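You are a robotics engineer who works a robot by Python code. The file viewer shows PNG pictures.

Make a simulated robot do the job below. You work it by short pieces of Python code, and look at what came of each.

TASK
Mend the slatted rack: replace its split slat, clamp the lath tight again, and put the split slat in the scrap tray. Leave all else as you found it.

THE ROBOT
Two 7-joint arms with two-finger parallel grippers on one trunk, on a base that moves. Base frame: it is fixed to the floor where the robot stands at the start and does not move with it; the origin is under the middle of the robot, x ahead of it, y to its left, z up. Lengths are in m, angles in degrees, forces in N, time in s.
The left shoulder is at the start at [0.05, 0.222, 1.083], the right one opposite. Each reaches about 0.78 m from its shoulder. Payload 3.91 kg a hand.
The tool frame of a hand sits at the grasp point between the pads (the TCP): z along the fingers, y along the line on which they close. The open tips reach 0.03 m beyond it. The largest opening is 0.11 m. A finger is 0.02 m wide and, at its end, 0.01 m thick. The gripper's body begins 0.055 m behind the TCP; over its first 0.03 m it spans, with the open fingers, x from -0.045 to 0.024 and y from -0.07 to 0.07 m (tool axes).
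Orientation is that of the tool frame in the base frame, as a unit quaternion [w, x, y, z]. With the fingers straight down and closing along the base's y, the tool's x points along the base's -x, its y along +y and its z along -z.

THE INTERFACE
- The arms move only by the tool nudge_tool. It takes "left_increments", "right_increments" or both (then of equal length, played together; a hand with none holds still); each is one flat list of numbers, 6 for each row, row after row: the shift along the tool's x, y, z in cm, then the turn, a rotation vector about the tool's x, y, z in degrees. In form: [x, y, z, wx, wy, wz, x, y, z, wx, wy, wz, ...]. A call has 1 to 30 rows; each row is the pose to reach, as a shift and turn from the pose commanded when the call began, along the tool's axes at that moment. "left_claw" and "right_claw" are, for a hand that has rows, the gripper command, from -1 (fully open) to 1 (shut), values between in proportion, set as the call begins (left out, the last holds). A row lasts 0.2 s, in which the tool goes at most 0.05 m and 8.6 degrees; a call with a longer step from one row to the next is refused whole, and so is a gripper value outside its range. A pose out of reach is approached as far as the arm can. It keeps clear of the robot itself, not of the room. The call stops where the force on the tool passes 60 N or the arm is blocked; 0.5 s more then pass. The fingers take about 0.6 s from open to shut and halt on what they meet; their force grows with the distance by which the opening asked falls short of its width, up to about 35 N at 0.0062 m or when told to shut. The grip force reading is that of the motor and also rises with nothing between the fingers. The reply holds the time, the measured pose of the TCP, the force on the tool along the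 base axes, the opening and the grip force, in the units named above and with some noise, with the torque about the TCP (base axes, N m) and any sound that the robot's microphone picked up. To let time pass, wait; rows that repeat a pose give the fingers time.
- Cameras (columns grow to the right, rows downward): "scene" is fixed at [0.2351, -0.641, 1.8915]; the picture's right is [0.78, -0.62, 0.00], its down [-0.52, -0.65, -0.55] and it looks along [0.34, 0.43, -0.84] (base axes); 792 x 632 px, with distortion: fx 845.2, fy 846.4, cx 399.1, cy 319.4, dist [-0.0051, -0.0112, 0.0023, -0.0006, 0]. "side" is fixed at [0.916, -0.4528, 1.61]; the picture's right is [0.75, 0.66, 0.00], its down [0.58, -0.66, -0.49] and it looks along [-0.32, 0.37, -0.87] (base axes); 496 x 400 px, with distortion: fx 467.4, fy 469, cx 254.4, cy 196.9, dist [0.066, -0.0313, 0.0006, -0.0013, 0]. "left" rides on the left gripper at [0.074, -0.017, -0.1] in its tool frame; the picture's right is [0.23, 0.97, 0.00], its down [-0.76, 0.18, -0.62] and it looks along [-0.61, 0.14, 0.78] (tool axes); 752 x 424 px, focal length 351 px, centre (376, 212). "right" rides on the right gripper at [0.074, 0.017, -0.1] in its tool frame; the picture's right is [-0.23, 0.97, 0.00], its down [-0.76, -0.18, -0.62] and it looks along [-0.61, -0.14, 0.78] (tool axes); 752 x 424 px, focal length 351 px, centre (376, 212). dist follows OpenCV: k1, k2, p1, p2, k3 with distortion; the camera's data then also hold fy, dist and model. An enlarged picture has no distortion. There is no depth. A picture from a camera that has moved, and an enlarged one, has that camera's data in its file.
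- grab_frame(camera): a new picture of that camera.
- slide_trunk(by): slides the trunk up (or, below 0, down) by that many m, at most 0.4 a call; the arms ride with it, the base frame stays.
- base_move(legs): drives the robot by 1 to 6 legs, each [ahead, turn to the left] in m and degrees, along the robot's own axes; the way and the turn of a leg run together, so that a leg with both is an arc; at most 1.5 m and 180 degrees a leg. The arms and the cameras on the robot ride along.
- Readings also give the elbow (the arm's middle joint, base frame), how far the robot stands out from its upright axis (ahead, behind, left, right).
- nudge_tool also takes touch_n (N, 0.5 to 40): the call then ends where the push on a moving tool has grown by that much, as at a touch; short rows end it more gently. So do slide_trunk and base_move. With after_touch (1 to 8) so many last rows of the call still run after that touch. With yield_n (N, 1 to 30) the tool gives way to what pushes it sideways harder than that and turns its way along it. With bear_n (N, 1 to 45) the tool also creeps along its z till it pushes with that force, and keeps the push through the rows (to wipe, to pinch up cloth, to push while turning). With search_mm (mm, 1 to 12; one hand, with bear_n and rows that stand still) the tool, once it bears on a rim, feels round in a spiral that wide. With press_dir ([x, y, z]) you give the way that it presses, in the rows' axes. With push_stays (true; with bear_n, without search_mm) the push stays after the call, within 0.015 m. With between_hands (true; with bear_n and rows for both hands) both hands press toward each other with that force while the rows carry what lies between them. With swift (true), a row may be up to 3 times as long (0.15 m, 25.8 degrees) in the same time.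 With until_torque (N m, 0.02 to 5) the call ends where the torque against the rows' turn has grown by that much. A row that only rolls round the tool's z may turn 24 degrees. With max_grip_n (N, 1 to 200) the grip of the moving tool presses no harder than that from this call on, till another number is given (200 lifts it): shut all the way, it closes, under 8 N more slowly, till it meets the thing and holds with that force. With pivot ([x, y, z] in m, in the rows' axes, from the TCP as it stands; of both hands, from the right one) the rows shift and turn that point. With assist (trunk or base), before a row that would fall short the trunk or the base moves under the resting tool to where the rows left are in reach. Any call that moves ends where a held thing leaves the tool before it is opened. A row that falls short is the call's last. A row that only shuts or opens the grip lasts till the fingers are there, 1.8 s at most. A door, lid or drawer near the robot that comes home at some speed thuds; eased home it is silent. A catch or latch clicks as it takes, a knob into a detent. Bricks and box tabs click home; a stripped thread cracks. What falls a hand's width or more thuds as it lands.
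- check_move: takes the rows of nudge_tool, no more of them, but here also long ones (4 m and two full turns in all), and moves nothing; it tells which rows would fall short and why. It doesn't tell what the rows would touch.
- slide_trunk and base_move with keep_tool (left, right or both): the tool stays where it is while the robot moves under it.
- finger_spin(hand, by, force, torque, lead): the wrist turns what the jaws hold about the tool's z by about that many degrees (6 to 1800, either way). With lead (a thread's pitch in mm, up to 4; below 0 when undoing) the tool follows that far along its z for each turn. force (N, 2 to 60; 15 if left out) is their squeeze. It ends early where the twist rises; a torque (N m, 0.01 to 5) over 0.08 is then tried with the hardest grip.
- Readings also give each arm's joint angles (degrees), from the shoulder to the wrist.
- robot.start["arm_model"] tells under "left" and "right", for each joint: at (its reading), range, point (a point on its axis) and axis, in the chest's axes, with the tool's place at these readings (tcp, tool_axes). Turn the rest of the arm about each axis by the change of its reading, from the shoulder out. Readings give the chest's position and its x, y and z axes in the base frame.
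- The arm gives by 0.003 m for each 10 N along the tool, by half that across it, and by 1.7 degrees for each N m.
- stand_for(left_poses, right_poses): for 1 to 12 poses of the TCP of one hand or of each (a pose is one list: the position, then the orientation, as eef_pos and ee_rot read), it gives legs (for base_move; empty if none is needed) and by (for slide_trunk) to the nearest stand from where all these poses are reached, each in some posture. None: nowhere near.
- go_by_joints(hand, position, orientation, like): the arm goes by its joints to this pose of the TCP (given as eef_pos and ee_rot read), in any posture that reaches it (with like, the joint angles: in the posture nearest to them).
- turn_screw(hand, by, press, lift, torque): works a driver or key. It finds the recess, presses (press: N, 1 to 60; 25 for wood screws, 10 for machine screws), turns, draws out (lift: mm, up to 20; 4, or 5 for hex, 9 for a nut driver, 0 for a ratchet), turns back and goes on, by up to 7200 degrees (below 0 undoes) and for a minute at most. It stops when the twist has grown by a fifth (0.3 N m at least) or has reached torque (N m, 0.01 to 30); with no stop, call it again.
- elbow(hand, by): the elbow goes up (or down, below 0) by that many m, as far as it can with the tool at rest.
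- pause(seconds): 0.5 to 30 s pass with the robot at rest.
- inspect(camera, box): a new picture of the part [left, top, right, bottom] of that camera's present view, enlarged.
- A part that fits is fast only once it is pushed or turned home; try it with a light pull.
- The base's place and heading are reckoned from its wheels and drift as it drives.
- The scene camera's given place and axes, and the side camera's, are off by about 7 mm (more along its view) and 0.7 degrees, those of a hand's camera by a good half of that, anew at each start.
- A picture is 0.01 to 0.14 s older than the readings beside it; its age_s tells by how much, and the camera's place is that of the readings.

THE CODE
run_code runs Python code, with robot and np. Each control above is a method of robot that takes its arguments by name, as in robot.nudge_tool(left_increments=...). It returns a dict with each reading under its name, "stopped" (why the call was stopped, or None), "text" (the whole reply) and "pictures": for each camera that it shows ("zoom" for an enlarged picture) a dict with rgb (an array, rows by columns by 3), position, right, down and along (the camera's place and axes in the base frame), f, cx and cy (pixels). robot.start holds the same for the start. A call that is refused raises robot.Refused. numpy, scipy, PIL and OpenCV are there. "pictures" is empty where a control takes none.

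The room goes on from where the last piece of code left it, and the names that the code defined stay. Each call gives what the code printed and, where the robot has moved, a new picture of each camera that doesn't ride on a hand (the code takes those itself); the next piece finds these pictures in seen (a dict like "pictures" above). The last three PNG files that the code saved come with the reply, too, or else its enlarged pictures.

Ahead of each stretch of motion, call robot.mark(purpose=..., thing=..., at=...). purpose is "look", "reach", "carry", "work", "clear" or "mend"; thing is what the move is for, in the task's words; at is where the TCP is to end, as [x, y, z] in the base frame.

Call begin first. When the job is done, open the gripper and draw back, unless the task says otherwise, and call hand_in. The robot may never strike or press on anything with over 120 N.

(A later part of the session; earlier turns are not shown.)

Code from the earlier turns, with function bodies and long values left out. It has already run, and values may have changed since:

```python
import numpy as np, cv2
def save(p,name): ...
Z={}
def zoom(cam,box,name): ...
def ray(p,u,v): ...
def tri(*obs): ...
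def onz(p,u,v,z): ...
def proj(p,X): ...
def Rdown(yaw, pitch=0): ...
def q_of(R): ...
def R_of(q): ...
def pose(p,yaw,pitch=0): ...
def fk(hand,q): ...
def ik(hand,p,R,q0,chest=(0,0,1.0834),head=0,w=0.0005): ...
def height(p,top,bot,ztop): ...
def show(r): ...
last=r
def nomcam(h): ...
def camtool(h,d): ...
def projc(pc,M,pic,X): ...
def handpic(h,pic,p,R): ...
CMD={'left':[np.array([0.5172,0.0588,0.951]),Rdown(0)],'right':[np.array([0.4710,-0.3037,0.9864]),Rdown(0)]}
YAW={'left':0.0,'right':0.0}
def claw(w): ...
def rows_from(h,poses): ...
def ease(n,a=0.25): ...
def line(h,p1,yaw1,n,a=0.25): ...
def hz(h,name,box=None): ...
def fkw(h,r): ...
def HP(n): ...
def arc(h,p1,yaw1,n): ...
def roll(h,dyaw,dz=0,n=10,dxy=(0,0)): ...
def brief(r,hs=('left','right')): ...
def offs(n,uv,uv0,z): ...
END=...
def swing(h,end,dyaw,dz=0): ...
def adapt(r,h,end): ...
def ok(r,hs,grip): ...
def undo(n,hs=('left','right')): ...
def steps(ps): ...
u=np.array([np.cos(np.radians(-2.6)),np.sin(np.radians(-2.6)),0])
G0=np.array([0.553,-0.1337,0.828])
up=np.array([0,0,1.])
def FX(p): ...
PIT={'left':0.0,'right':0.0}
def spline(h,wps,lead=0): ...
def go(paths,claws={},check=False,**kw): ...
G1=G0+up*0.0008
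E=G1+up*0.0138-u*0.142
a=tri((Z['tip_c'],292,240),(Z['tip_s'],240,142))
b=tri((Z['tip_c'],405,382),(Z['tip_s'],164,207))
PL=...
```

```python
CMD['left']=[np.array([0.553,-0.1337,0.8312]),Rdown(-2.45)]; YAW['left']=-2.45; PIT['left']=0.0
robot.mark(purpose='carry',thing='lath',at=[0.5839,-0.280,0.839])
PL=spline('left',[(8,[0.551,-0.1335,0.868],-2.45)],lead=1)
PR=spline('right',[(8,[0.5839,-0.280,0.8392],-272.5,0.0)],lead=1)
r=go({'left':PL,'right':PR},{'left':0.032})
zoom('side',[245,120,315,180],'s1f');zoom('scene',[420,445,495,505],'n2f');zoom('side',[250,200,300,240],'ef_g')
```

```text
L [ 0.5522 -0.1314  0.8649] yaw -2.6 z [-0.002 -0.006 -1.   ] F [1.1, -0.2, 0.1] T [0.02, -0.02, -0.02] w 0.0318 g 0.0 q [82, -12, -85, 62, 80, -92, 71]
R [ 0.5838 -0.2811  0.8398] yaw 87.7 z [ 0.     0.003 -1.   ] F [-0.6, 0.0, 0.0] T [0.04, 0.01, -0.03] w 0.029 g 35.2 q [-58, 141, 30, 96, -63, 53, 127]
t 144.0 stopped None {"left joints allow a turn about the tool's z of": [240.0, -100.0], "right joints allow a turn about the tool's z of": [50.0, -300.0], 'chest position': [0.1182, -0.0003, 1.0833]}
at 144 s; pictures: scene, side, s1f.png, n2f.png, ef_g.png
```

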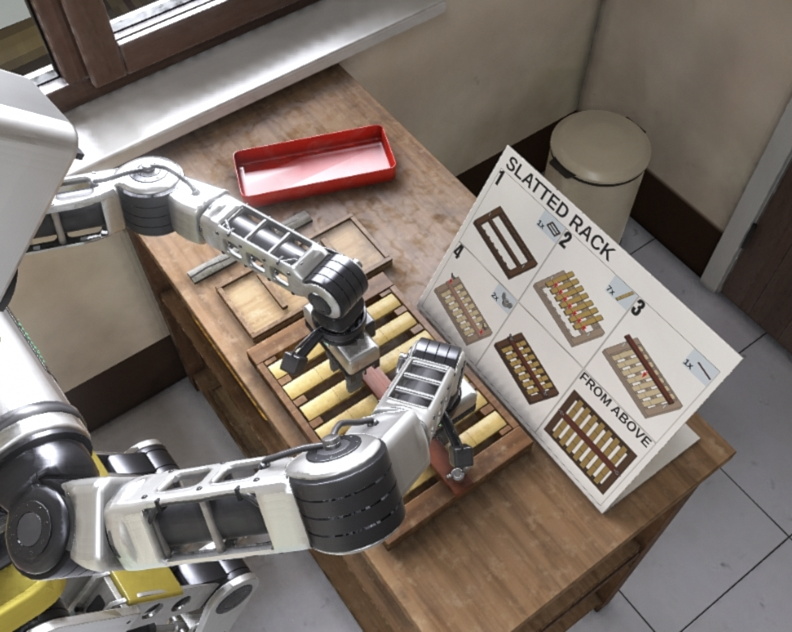

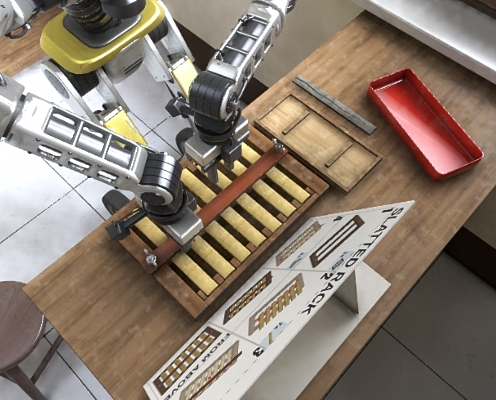

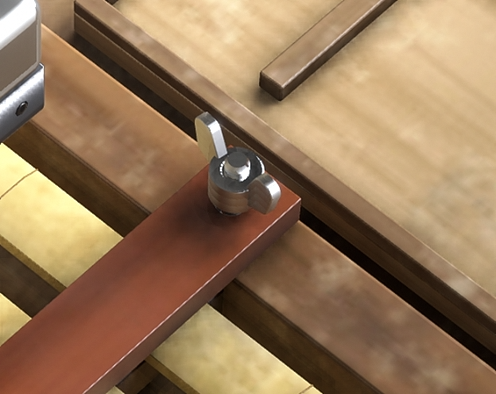

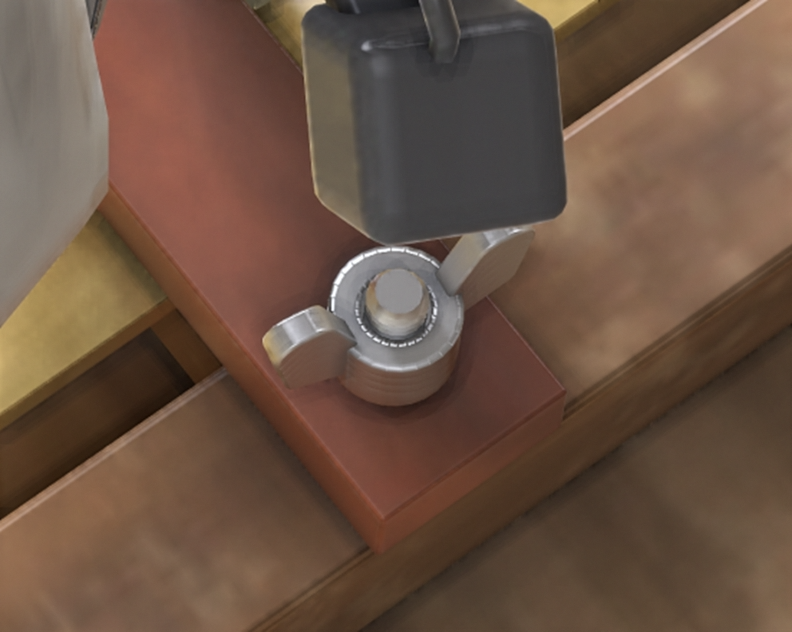

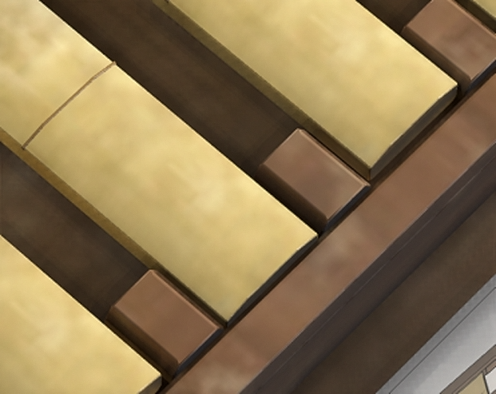

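```python
robot.mark(purpose='reach',thing='wing nuts of the lath',at=[0.5942,-0.0114,0.885])
PL=spline('left',[(6,[0.556,-0.115,0.888],8),(18,[0.591,-0.022,0.896],62),(24,[0.5942,-0.0114,0.890],77),(28,[0.5942,-0.0114,0.885],78)],lead=1)
PR=spline('right',[(4,[0.5839,-0.281,0.866],-271),(8,[0.583,-0.305,0.891],-247),(14,[0.5816,-0.336,0.895],-199),(24,[0.5813,-0.3433,0.890],-121),(28,[0.5813,-0.3433,0.885],-101.5)],lead=1)
print(steps(PL),steps(PR))
r=go({'left':PL,'right':PR},{'left':0.048,'right':0.048})
hz('left','hl16');hz('right','hr16')
for n,h,xy in [('hl16','left',[0.5942,-0.0114]),('hr16','right',[0.5813,-0.3433])]: print(proj(HP(n),xy+[0.8405]))
```

```text
(np.float64(0.010652178003985394), np.float64(5.378526230203626)) (np.float64(0.010134491082161197), np.float64(8.453979240153672))
L [ 0.5942 -0.0103  0.8836] yaw 77.7 z [ 0.  0. -1.] F [-0.5, 0.9, -0.2] T [0.04, 0.02, -0.01] w 0.0479 g 0.2 q [81, 8, -79, 76, 79, -97, 145]
R [ 0.5815 -0.3446  0.8842] yaw -101.3 z [ 0.001 -0.002 -1.   ] F [0.1, 0.6, -0.1] T [0.01, 0.01, -0.03] w 0.0482 g 0.0 q [-54, 128, 37, 94, -69, 67, -52]
t 150.4 stopped None {"left joints allow a turn about the tool's z of": [310.0, -30.0], "right joints allow a turn about the tool's z of": [230.0, -120.0], 'chest position': [0.1184, 0.001, 1.0802]}
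[406.7746 215.5673]
[444.5854 203.4078]
at 150 s; pictures: scene, side, hl16.png, hr16.png
```

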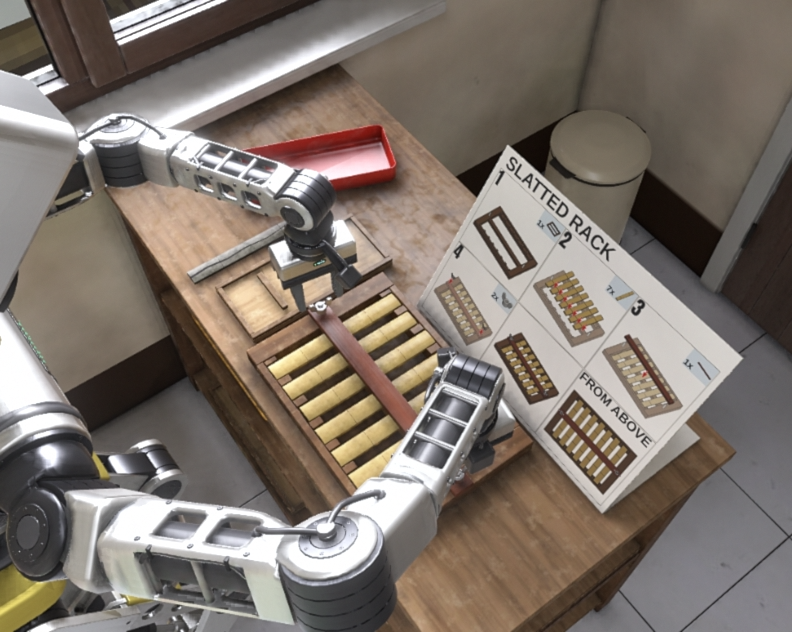

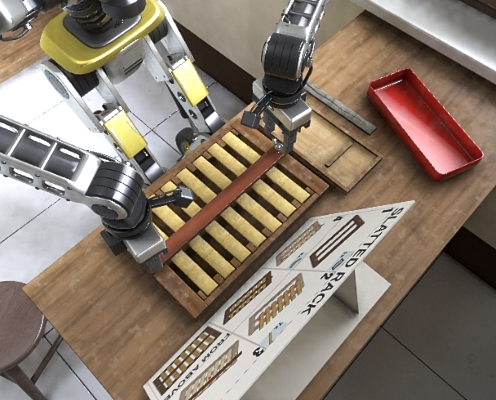

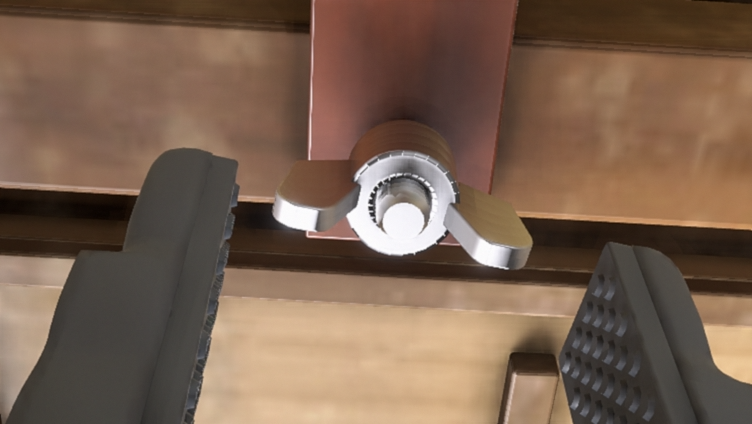

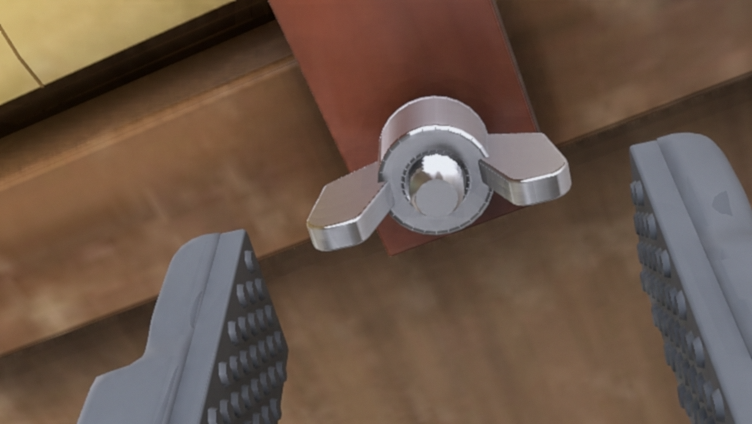

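```python
for n,a,b in [('hl16',(297,216),(497,256)),('hr16',(336,238),(540,191))]:
    A=onz(HP(n),*a,0.845);B=onz(HP(n),*b,0.845); d=B-A; print((A+B)/2,np.degrees(np.arctan2(-d[0],d[1])))
robot.mark(purpose='reach',thing='wing nuts of the lath',at=[0.5944,-0.0113,0.8593])
r=go({'left':spline('left',[(5,[0.5944,-0.0113,0.8595],78)]),'right':spline('right',[(5,[0.5805,-0.3427,0.8593],-101.5)])})
hz('left','hl17',[280,110,480,223]);hz('right','hr17',[275,100,475,213])
```

```text
[ 0.5955 -0.0105  0.845 ] 78.89810523715443
[ 0.5804 -0.3423  0.845 ] -100.42715284314808
L [ 0.5951 -0.0108  0.8569] yaw 77.7 z [ 0.  0. -1.] F [0.6, -0.7, 0.0] T [-0.01, 0.03, 0.04] w 0.0479 g 0.0 q [79, 8, -80, 76, 77, -95, 144]
R [ 0.5799 -0.3432  0.859 ] yaw -101.4 z [-0.    -0.003 -1.   ] F [0.7, -0.7, 1.0] T [0.03, -0.03, -0.01] w 0.0482 g 0.1 q [-57, 129, 36, 94, -70, 63, -51]
t 151.8 stopped None {"left joints allow a turn about the tool's z of": [310.0, -30.0], "right joints allow a turn about the tool's z of": [230.0, -120.0], 'chest position': [0.1183, 0.0009, 1.0802]}
at 152 s; pictures: scene, side, hl17.png, hr17.png
```

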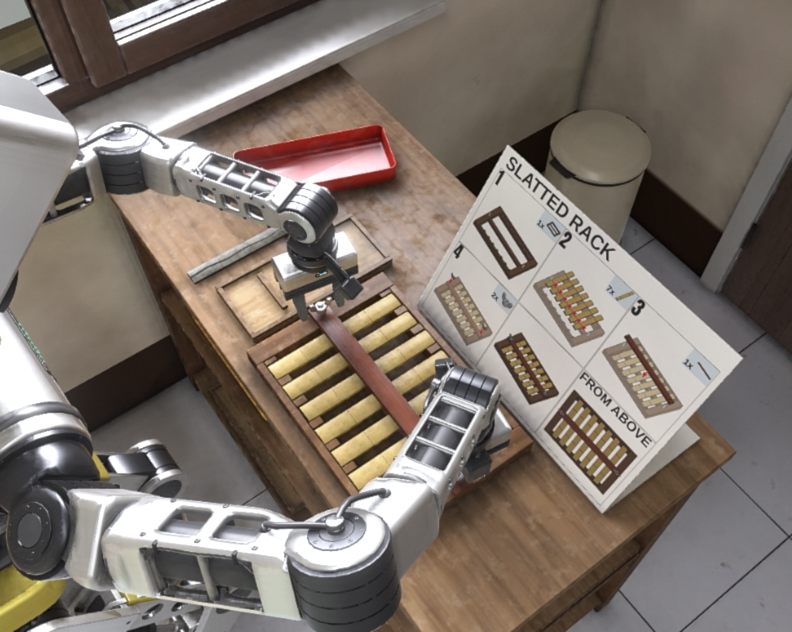

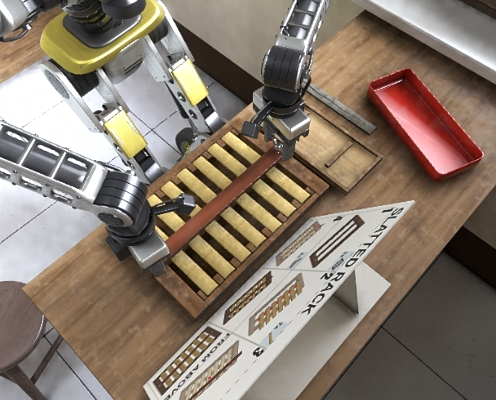

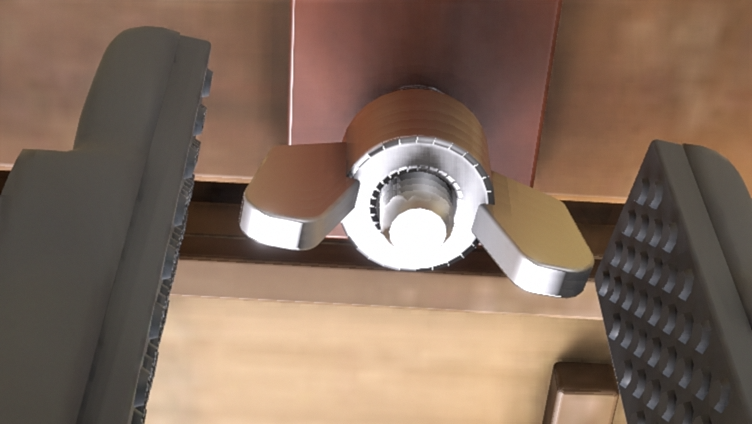

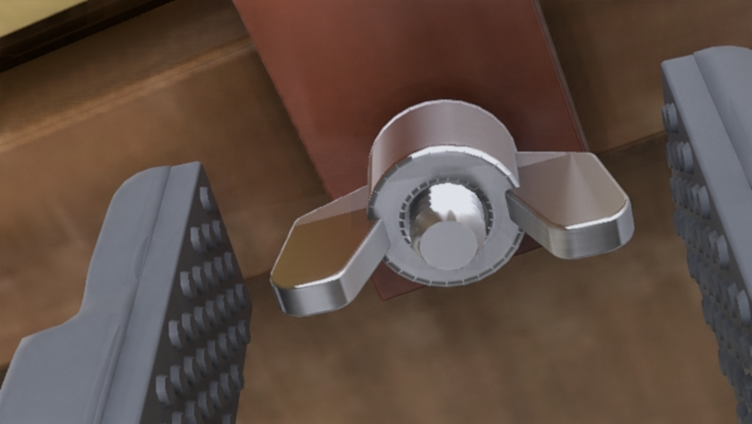

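```python
CMD['left'][0][2]-=0.0015
END['left']['hi']=np.array([0.5944,-0.0114]); END['right']['hi']=np.array([0.5805,-0.3427])
END['left']['lo']=np.array([0.5946,-0.0112]); END['right']['lo']=np.array([0.5813,-0.3418])
TT={'left':0,'right':0}
robot.mark(purpose='work',thing='wing nuts of the lath',at=[0.5946,-0.0112,0.857])
r=go({h:swing(h,'lo',-180,-0.0012) for h in ['left','right']},{'left':0.0,'right':0.0},until_torque=0.3)
for h in TT: TT[h]+=180
hz('left','hl18',[280,110,480,223]);hz('right','hr18',[275,100,475,213])
```

```text
L [ 0.5946 -0.0095  0.8574] yaw -102.2 z [-0.002 -0.001 -1.   ] F [-0.8, 1.0, 1.9] T [0.02, 0.01, 0.05] w 0.0361 g 35.4 q [84, 8, -88, 76, 84, -89, -35]
R [ 0.581  -0.3427  0.8585] yaw 78.6 z [-0.003  0.    -1.   ] F [-1.1, 1.4, 0.8] T [-0.02, -0.04, 0.02] w 0.0359 g 35.3 q [-51, 138, 20, 93, -56, 53, 123]
t 154.6 stopped None {"left joints allow a turn about the tool's z of": [130.0, -210.0], "right joints allow a turn about the tool's z of": [50.0, -300.0], 'chest position': [0.1188, 0.001, 1.0843]}
at 155 s; pictures: scene, side, hl18.png, hr18.png
```

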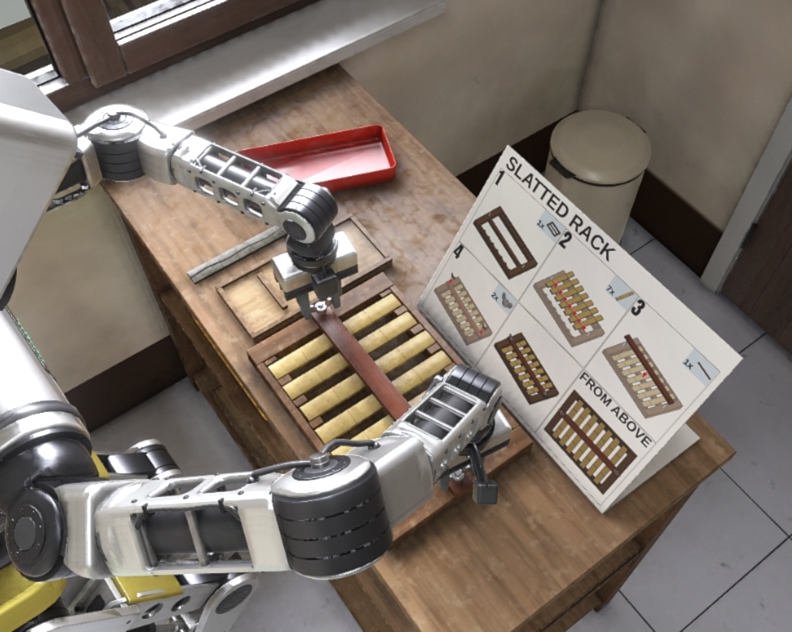

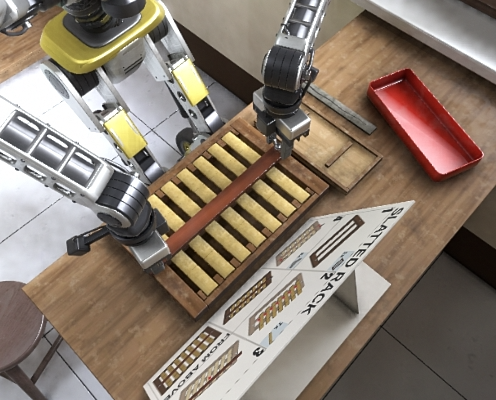

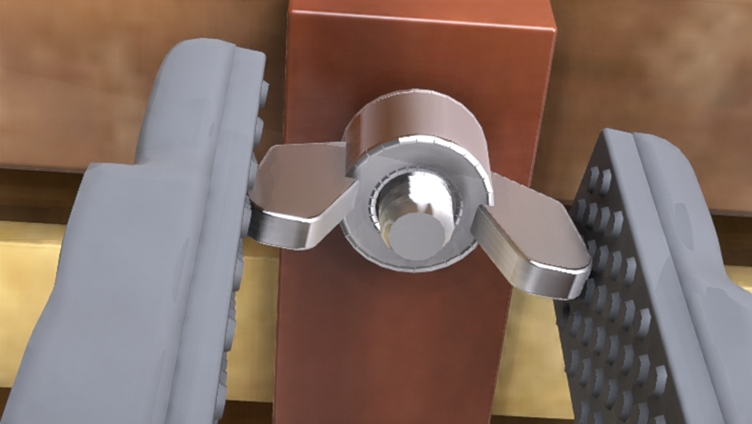

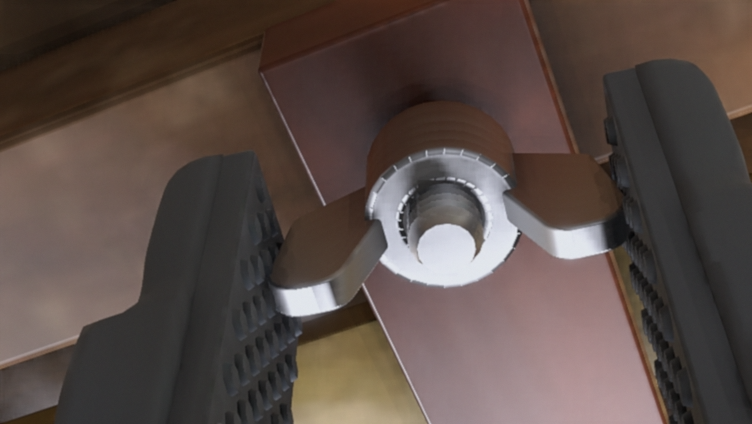

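```python
def doup(n,hs=('left','right'),back=0.0006,down=-0.0012):
    for i in range(n):
        r=go({h:swing(h,'hi',180,back) for h in hs},{h:0.047 for h in hs},quiet=True)
        if not ok(r,hs,False): show(r); return
        r=go({h:swing(h,'lo',-180,down) for h in hs},{h:0.0 for h in hs},quiet=True,until_torque=0.3); brief(r)
        if not ok(r,hs,True): show(r); return
        for h in hs: TT[h]+=180; adapt(r,h,'lo')
robot.mark(purpose='work',thing='wing nuts of the lath',at=[0.5946,-0.0112,0.856])
doup(2)
hz('left','hl19',[280,110,480,223]);hz('right','hr19',[275,100,475,213]);zoom('scene',[290,280,360,340],'n1g')
```

```text
t 160.3 None | l z0.8552 F[2.1, 1.7, -0.1] Tz0.04 w0.0360 | r z0.8580 F[-1.4, -2.0, 2.7] Tz0.05 w0.0362 
t 166.4 None | l z0.8543 F[-1.3, -2.7, -0.1] Tz0.03 w0.0361 | r z0.8568 F[-0.9, 4.9, 2.1] Tz0.01 w0.0363
at 166 s; pictures: scene, side, hl19.png, hr19.png, n1g.png
```

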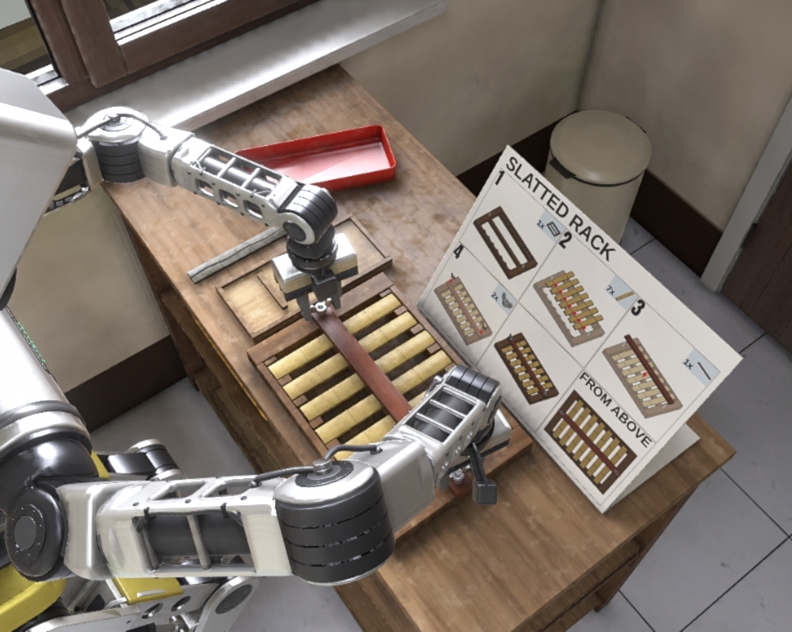

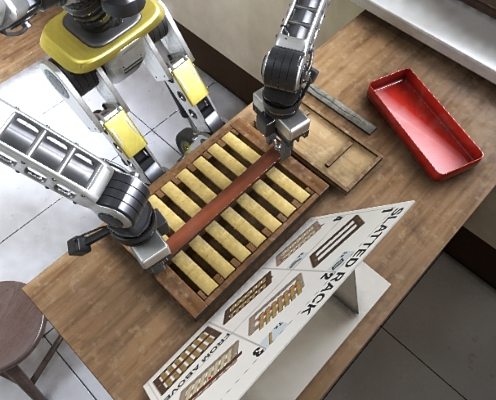

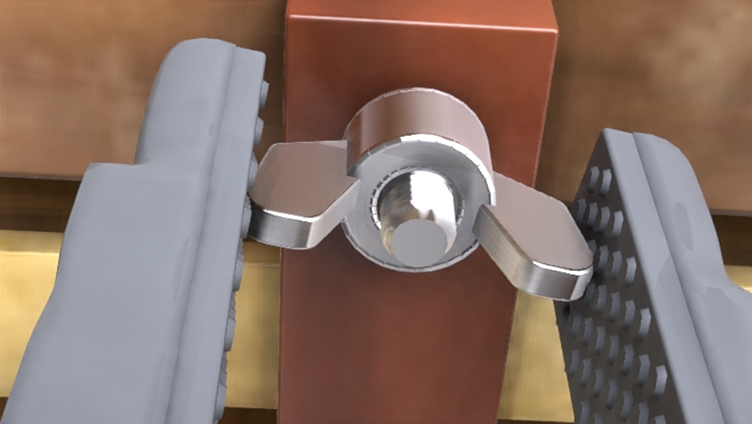

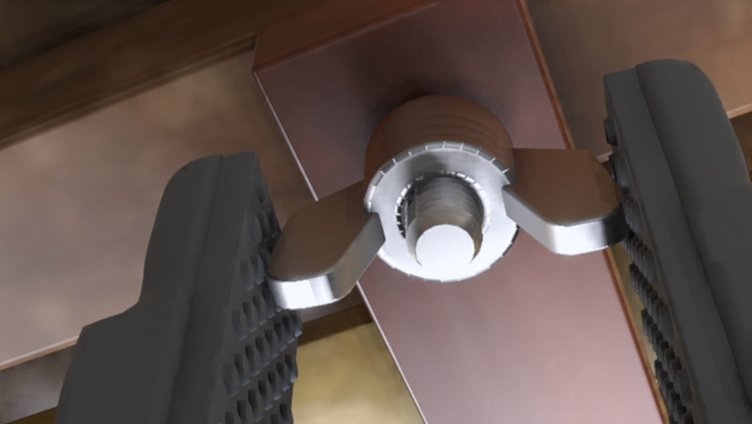

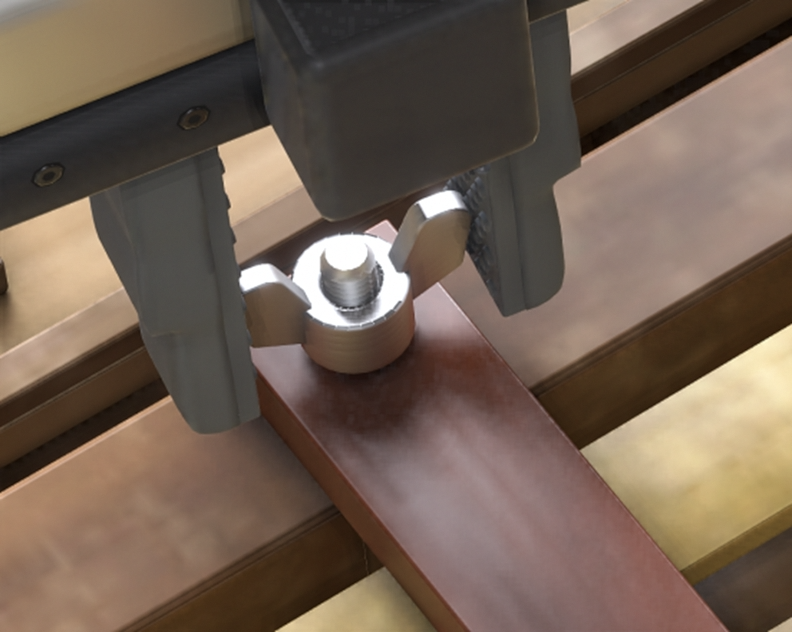

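```python
robot.mark(purpose='work',thing='wing nuts of the lath',at=[0.5946,-0.0112,0.855])
doup(2,back=0.0004,down=-0.0009)
hz('left','hl20',[280,110,480,223]);hz('right','hr20',[275,100,475,213]);zoom('scene',[290,280,360,340],'n1h')
print(CMD['left'][0],CMD['right'][0],YAW)
```

```text
t 172.7 None | l z0.8555 F[1.6, 1.2, 1.5] Tz0.02 w0.0361 | r z0.8569 F[1.9, -1.0, 0.5] Tz0.00 w0.0361 
t 178.4 None | l z0.8553 F[0.2, 1.1, -0.1] Tz0.01 w0.0362 | r z0.8555 F[-2.5, -2.0, -0.3] Tz0.05 w0.0361 
[ 0.5948 -0.0112  0.8546] [ 0.5813 -0.3417  0.8559] {'left': np.float64(-102.0), 'right': np.float64(-281.5)}
at 178 s; pictures: scene, side, hl20.png, hr20.png, n1h.png
```

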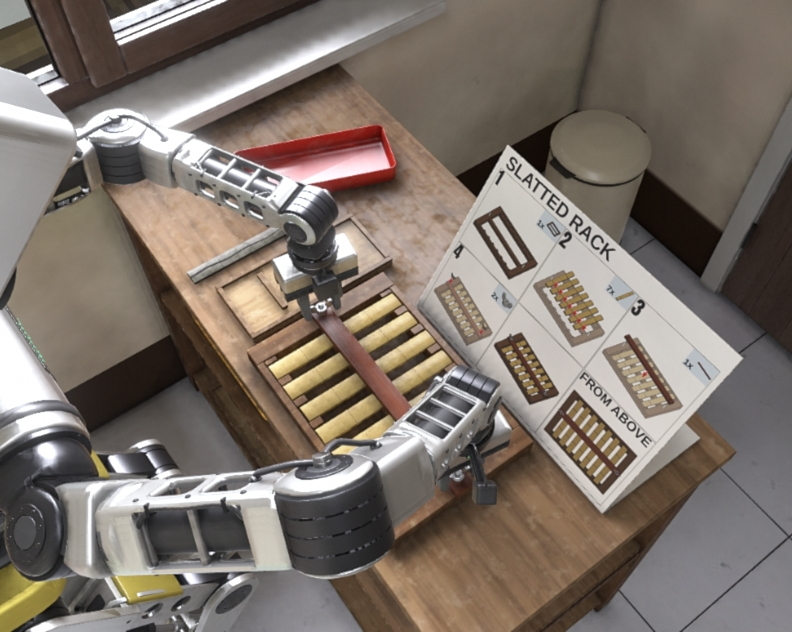

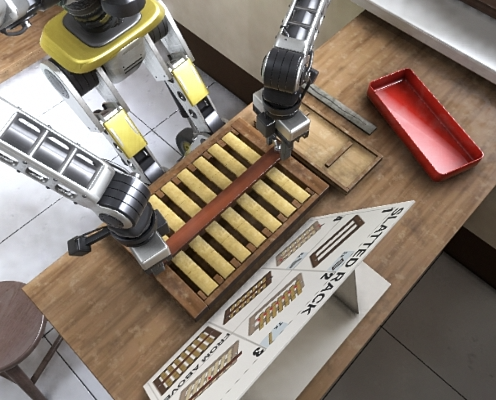

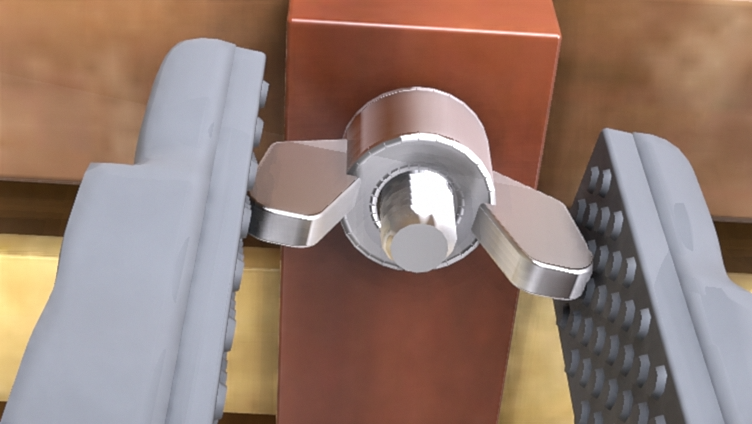

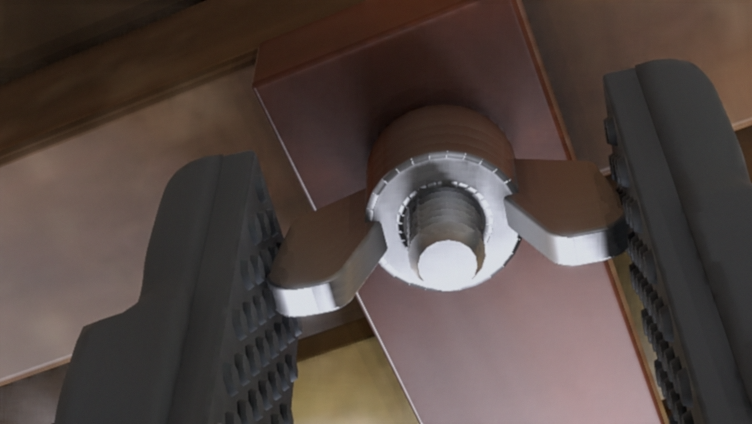

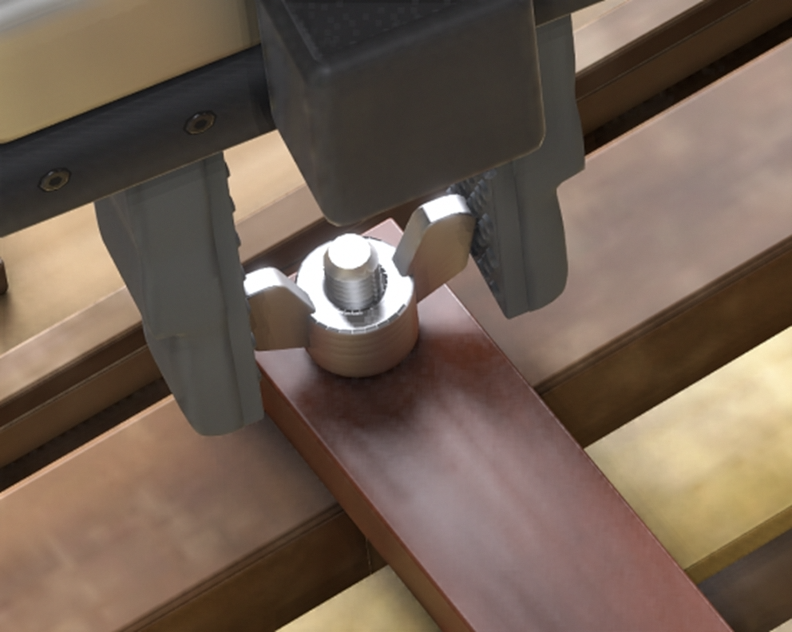

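```python
robot.mark(purpose='work',thing='wing nuts of the lath',at=[0.5946,-0.0112,0.854])
doup(1,back=0.0006,down=-0.0008)
def slow(h,dyaw,n,dz):
    p0=CMD[h][0].copy(); y0=YAW[h]; f=min(1,abs(dyaw)/180); p1=np.r_[p0[:2]+(END[h]['lo']-p0[:2])*f,p0[2]+dz]
    return [(p0,y0)]+[(p0+(p1-p0)*s,y0+dyaw*s) for s in ease(n,0.12)]
if last['stopped'] is None:
    r=go({h:swing(h,'hi',180,0.0004) for h in END},{h:0.047 for h in END},quiet=True)
    r=go({h:slow(h,-180,16,-0.0007) for h in END},{h:0.0 for h in END},until_torque=0.25)
hz('left','hl21',[280,110,480,223]);hz('right','hr21',[275,100,475,213]);zoom('scene',[290,280,360,340],'n1i')
```

```text
t 184.2 None | l z0.8551 F[1.2, -0.9, 2.7] Tz0.05 w0.0360 | r z0.8544 F[-2.0, 2.0, -0.7] Tz0.02 w0.0359 
L [ 0.5956 -0.0105  0.8549] yaw -102.0 z [ 0.004  0.001 -1.   ] F [1.1, -0.5, -0.1] T [0.0, 0.01, 0.04] w 0.0361 g 34.9 q [83, 8, -88, 75, 83, -90, -35]
R [ 0.5795 -0.3414  0.8533] yaw 78.8 z [-0.    -0.003 -1.   ] F [-3.3, 0.8, 0.2] T [-0.08, -0.02, 0.04] w 0.0361 g 35.4 q [-51, 138, 21, 93, -57, 53, 124]
t 191.0 stopped None {"left joints allow a turn about the tool's z of": [130.0, -210.0], "right joints allow a turn about the tool's z of": [50.0, -300.0], 'chest position': [0.1181, 0.0009, 1.084]}
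at 191 s; pictures: scene, side, hl21.png, hr21.png, n1i.png
```

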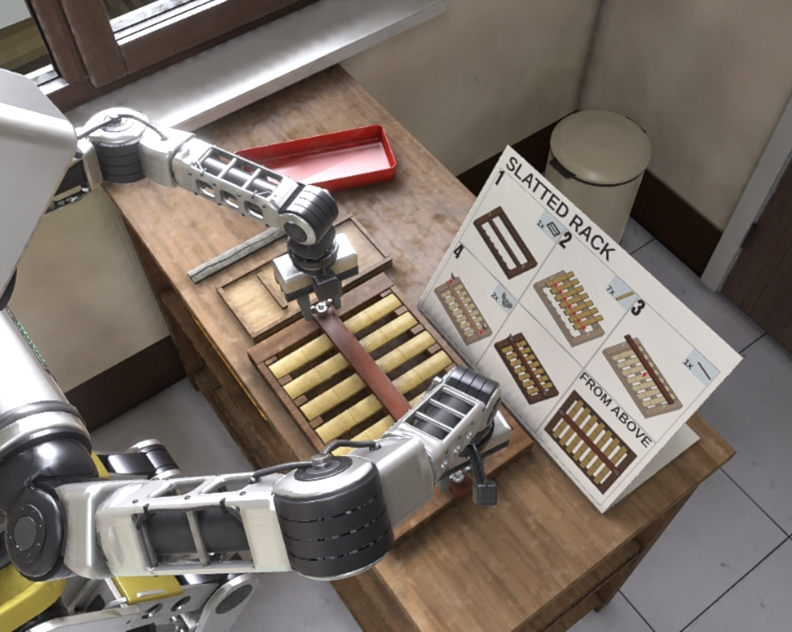

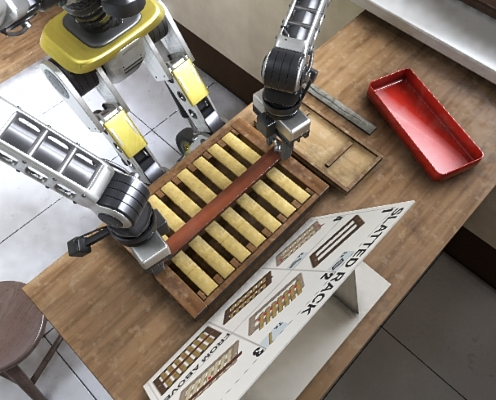

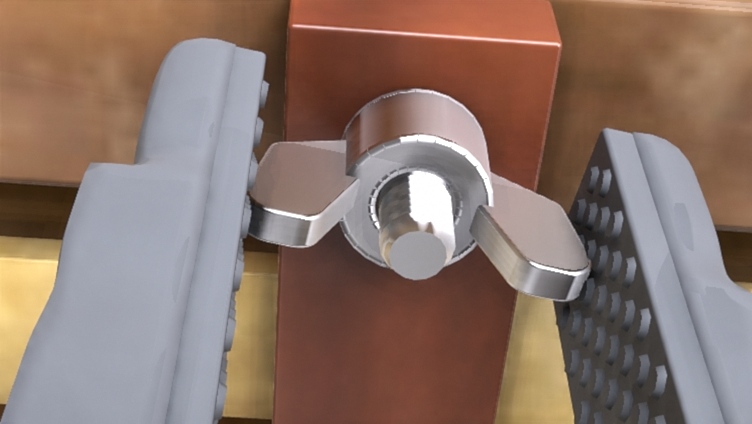

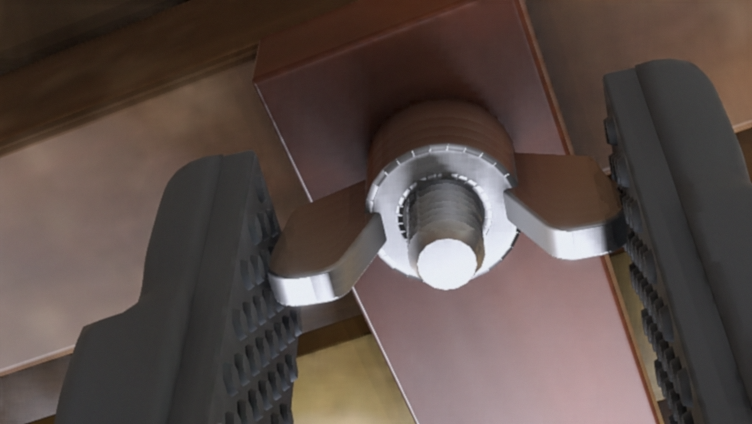

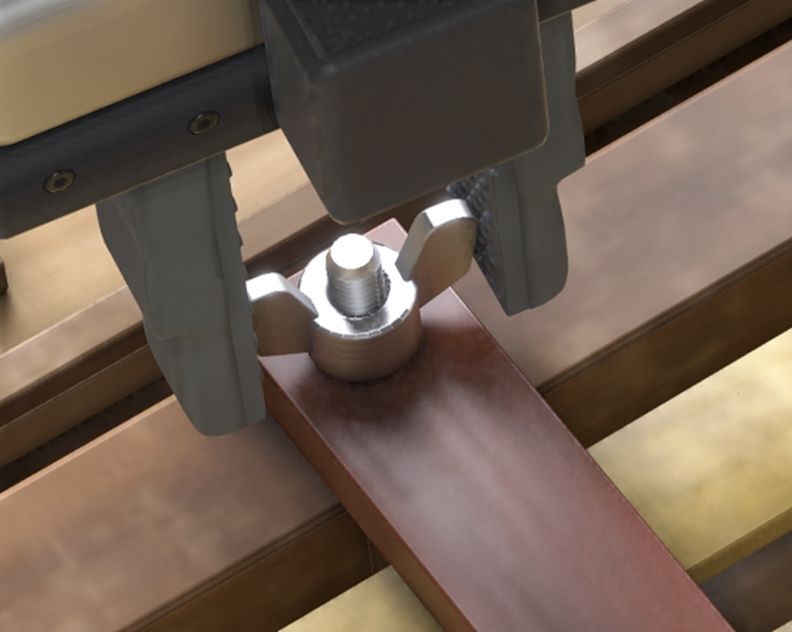

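```python
END['left']['hi']+=np.array([0.0005,0]); END['left']['lo']+=np.array([0.0003,0]); END['right']['lo']+=np.array([-0.0004,0]); END['right']['hi']+=np.array([-0.0003,0.0002])
robot.mark(purpose='work',thing='wing nuts of the lath',at=[0.5949,-0.0113,0.854])
r=go({h:swing(h,'hi',180,0.0003) for h in END},{h:0.047 for h in END},quiet=True)
ST={h:(CMD[h][0].copy(),YAW[h]) for h in END}
PP={h:slow(h,-75,14,-0.0003) for h in END}
r=go(PP,{h:0.0 for h in END},until_torque=0.3)
hz('left','hl22',[280,110,480,223]);hz('right','hr22',[275,100,475,213])
```

```text
L [ 0.5952 -0.0109  0.8555] yaw 2.7 z [-0.     0.004 -1.   ] F [-1.7, 2.2, 1.6] T [0.0, -0.02, 0.05] w 0.0358 g 34.9 q [81, 8, -84, 75, 80, -92, 69]
R [ 0.5802 -0.3433  0.8539] yaw -176.1 z [ 0.    -0.002 -1.   ] F [-1.6, 1.0, 1.3] T [-0.04, 0.02, 0.07] w 0.0363 g 34.9 q [-52, 136, 24, 94, -60, 55, 20]
t 197.6 stopped None {"left joints allow a turn about the tool's z of": [240.0, -100.0], "right joints allow a turn about the tool's z of": [160.0, -190.0], 'chest position': [0.1184, 0.0011, 1.0826]}
at 198 s; pictures: scene, side, hl22.png, hr22.png
```

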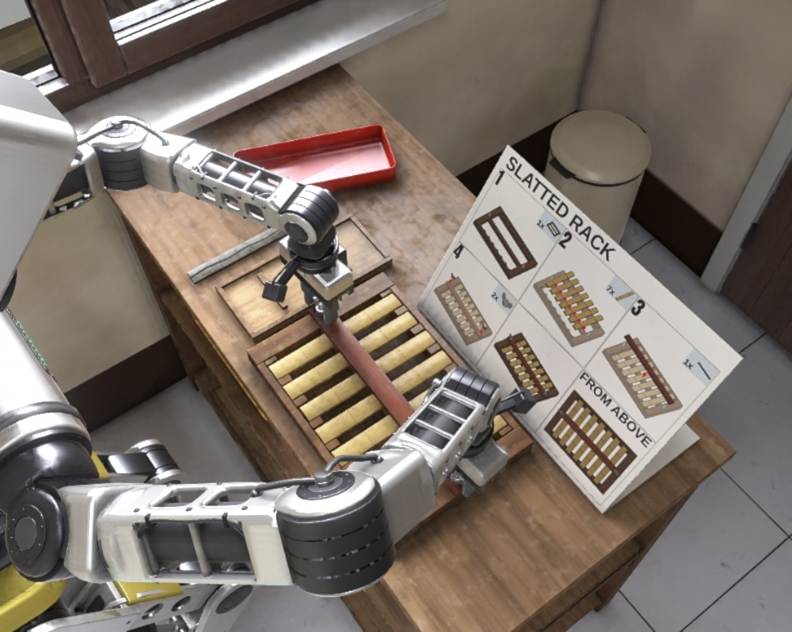

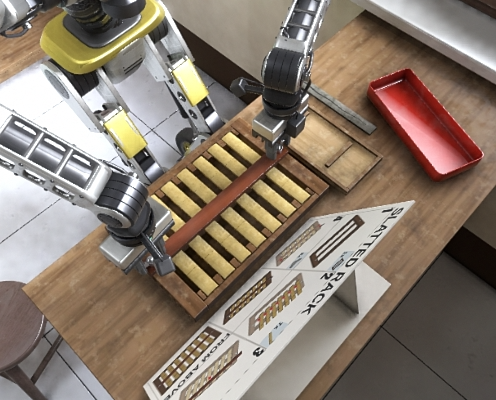

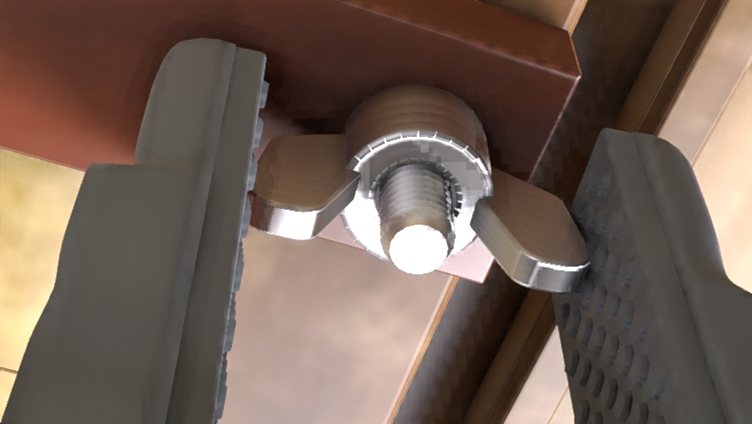

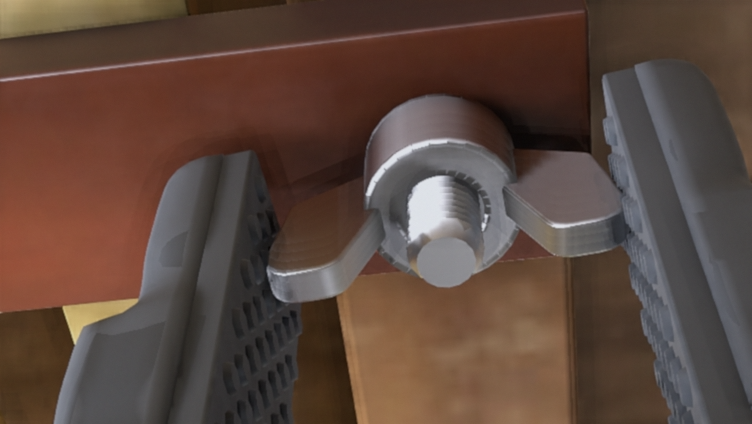

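```python
def cont(h,yaw1,n,dz):
    p0=CMD[h][0].copy(); y0=YAW[h]; p1=np.r_[END[h]['lo'],p0[2]+dz]
    return [(p0+(p1-p0)*s,y0+(yaw1-y0)*s) for s in ease(n,0.1)]
def resync_on(PP,r):
    for h,ps in PP.items():
        Y=np.array([q[1] for q in ps]); P=np.array([q[0] for q in ps]); o=np.argsort(Y)
        y=YAW[h]; p=np.array([np.interp(y,Y[o],P[o,k]) for k in range(3)])
        CMD[h]=[p,Rdown(y)]; PIT[h]=0.0
PP={'left':cont('left',-102,20,-0.0003),'right':cont('right',-281.5,20,-0.0003)}
r=go(PP,until_torque=0.3)
if r['stopped']: resync_on(PP,r)
print(YAW)
hz('left','hl23',[280,110,480,223]);hz('right','hr23',[275,100,475,213])
```

```text
L [ 0.5954 -0.0107  0.8552] yaw -102.0 z [ 0.003 -0.    -1.   ] F [-1.7, -0.5, 2.1] T [-0.02, 0.03, 0.14] w 0.0358 g 35.0 q [83, 8, -88, 76, 83, -89, -35]
R [ 0.5811 -0.3416  0.854 ] yaw 78.9 z [-0.002 -0.001 -1.   ] F [1.0, 0.9, -0.3] T [0.0, 0.01, 0.14] w 0.0363 g 34.6 q [-51, 138, 21, 93, -57, 53, 123]
t 201.8 stopped None {"left joints allow a turn about the tool's z of": [130.0, -210.0], "right joints allow a turn about the tool's z of": [50.0, -300.0], 'chest position': [0.1186, 0.0006, 1.0837]}
{'left': np.float64(-102.0), 'right': np.float64(-281.5)}
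at 202 s; pictures: scene, side, hl23.png, hr23.png
```

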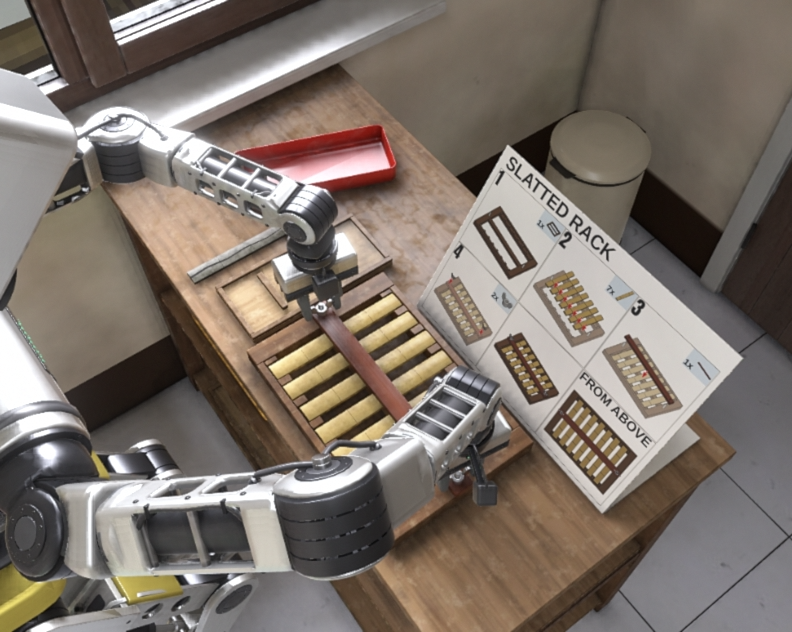

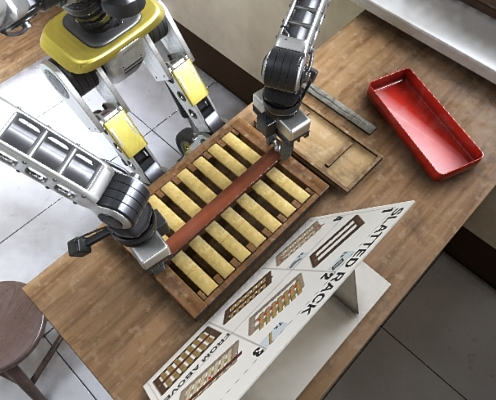

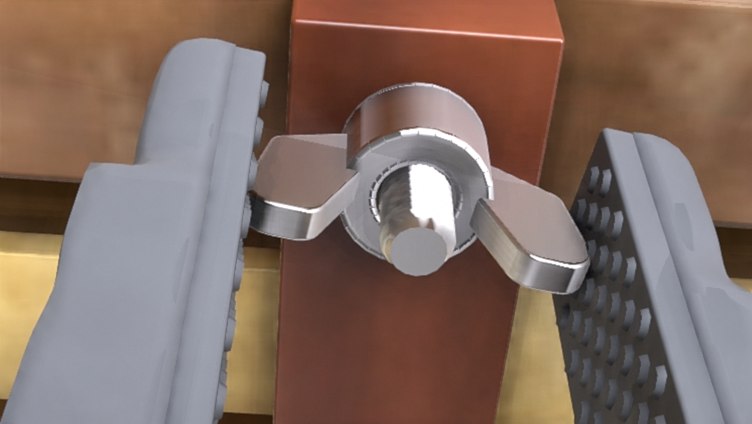

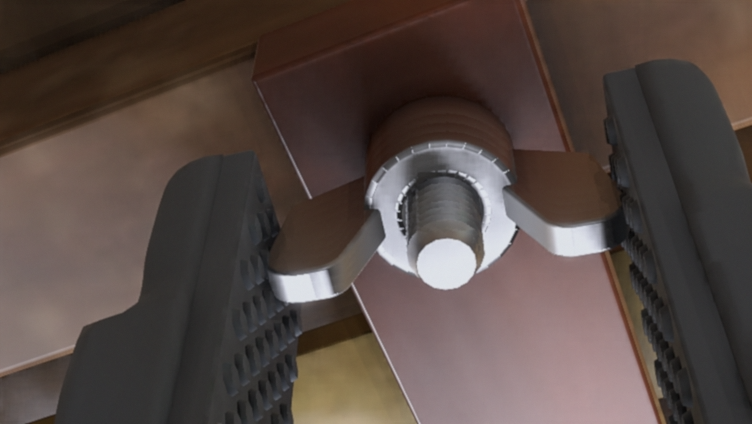

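```python
robot.mark(purpose='work',thing='wing nuts of the lath',at=[0.5949,-0.0113,0.8535])
r=go({h:swing(h,'hi',180,0.0) for h in END},{h:0.047 for h in END},quiet=True)
PP={h:slow(h,-90,20,-0.0003) for h in END}
r=go(PP,{h:0.0 for h in END},until_torque=0.5)
if r['stopped']: resync_on(PP,r)
print(YAW)
hz('left','hl24',[280,110,480,223]);hz('right','hr24',[275,100,475,213])
```

```text
L [ 0.595  -0.0115  0.8518] yaw -11.4 z [ 0.     0.004 -1.   ] F [0.2, 0.0, -0.4] T [0.03, 0.0, 0.3] w 0.0362 g 35.1 q [80, 8, -84, 75, 80, -92, 55]
R [ 0.5785 -0.3417  0.855 ] yaw 169.4 z [-0.002  0.002 -1.   ] F [0.8, -0.1, 0.1] T [-0.01, -0.01, 0.27] w 0.0361 g 34.9 q [-52, 137, 22, 94, -59, 53, 34]
t 209.4 stopped None {"left joints allow a turn about the tool's z of": [220.0, -120.0], "right joints allow a turn about the tool's z of": [140.0, -210.0], 'chest position': [0.1179, 0.0013, 1.0843]}
{'left': np.float64(-12.0), 'right': np.float64(-191.5)}
at 209 s; pictures: scene, side, hl24.png, hr24.png
```

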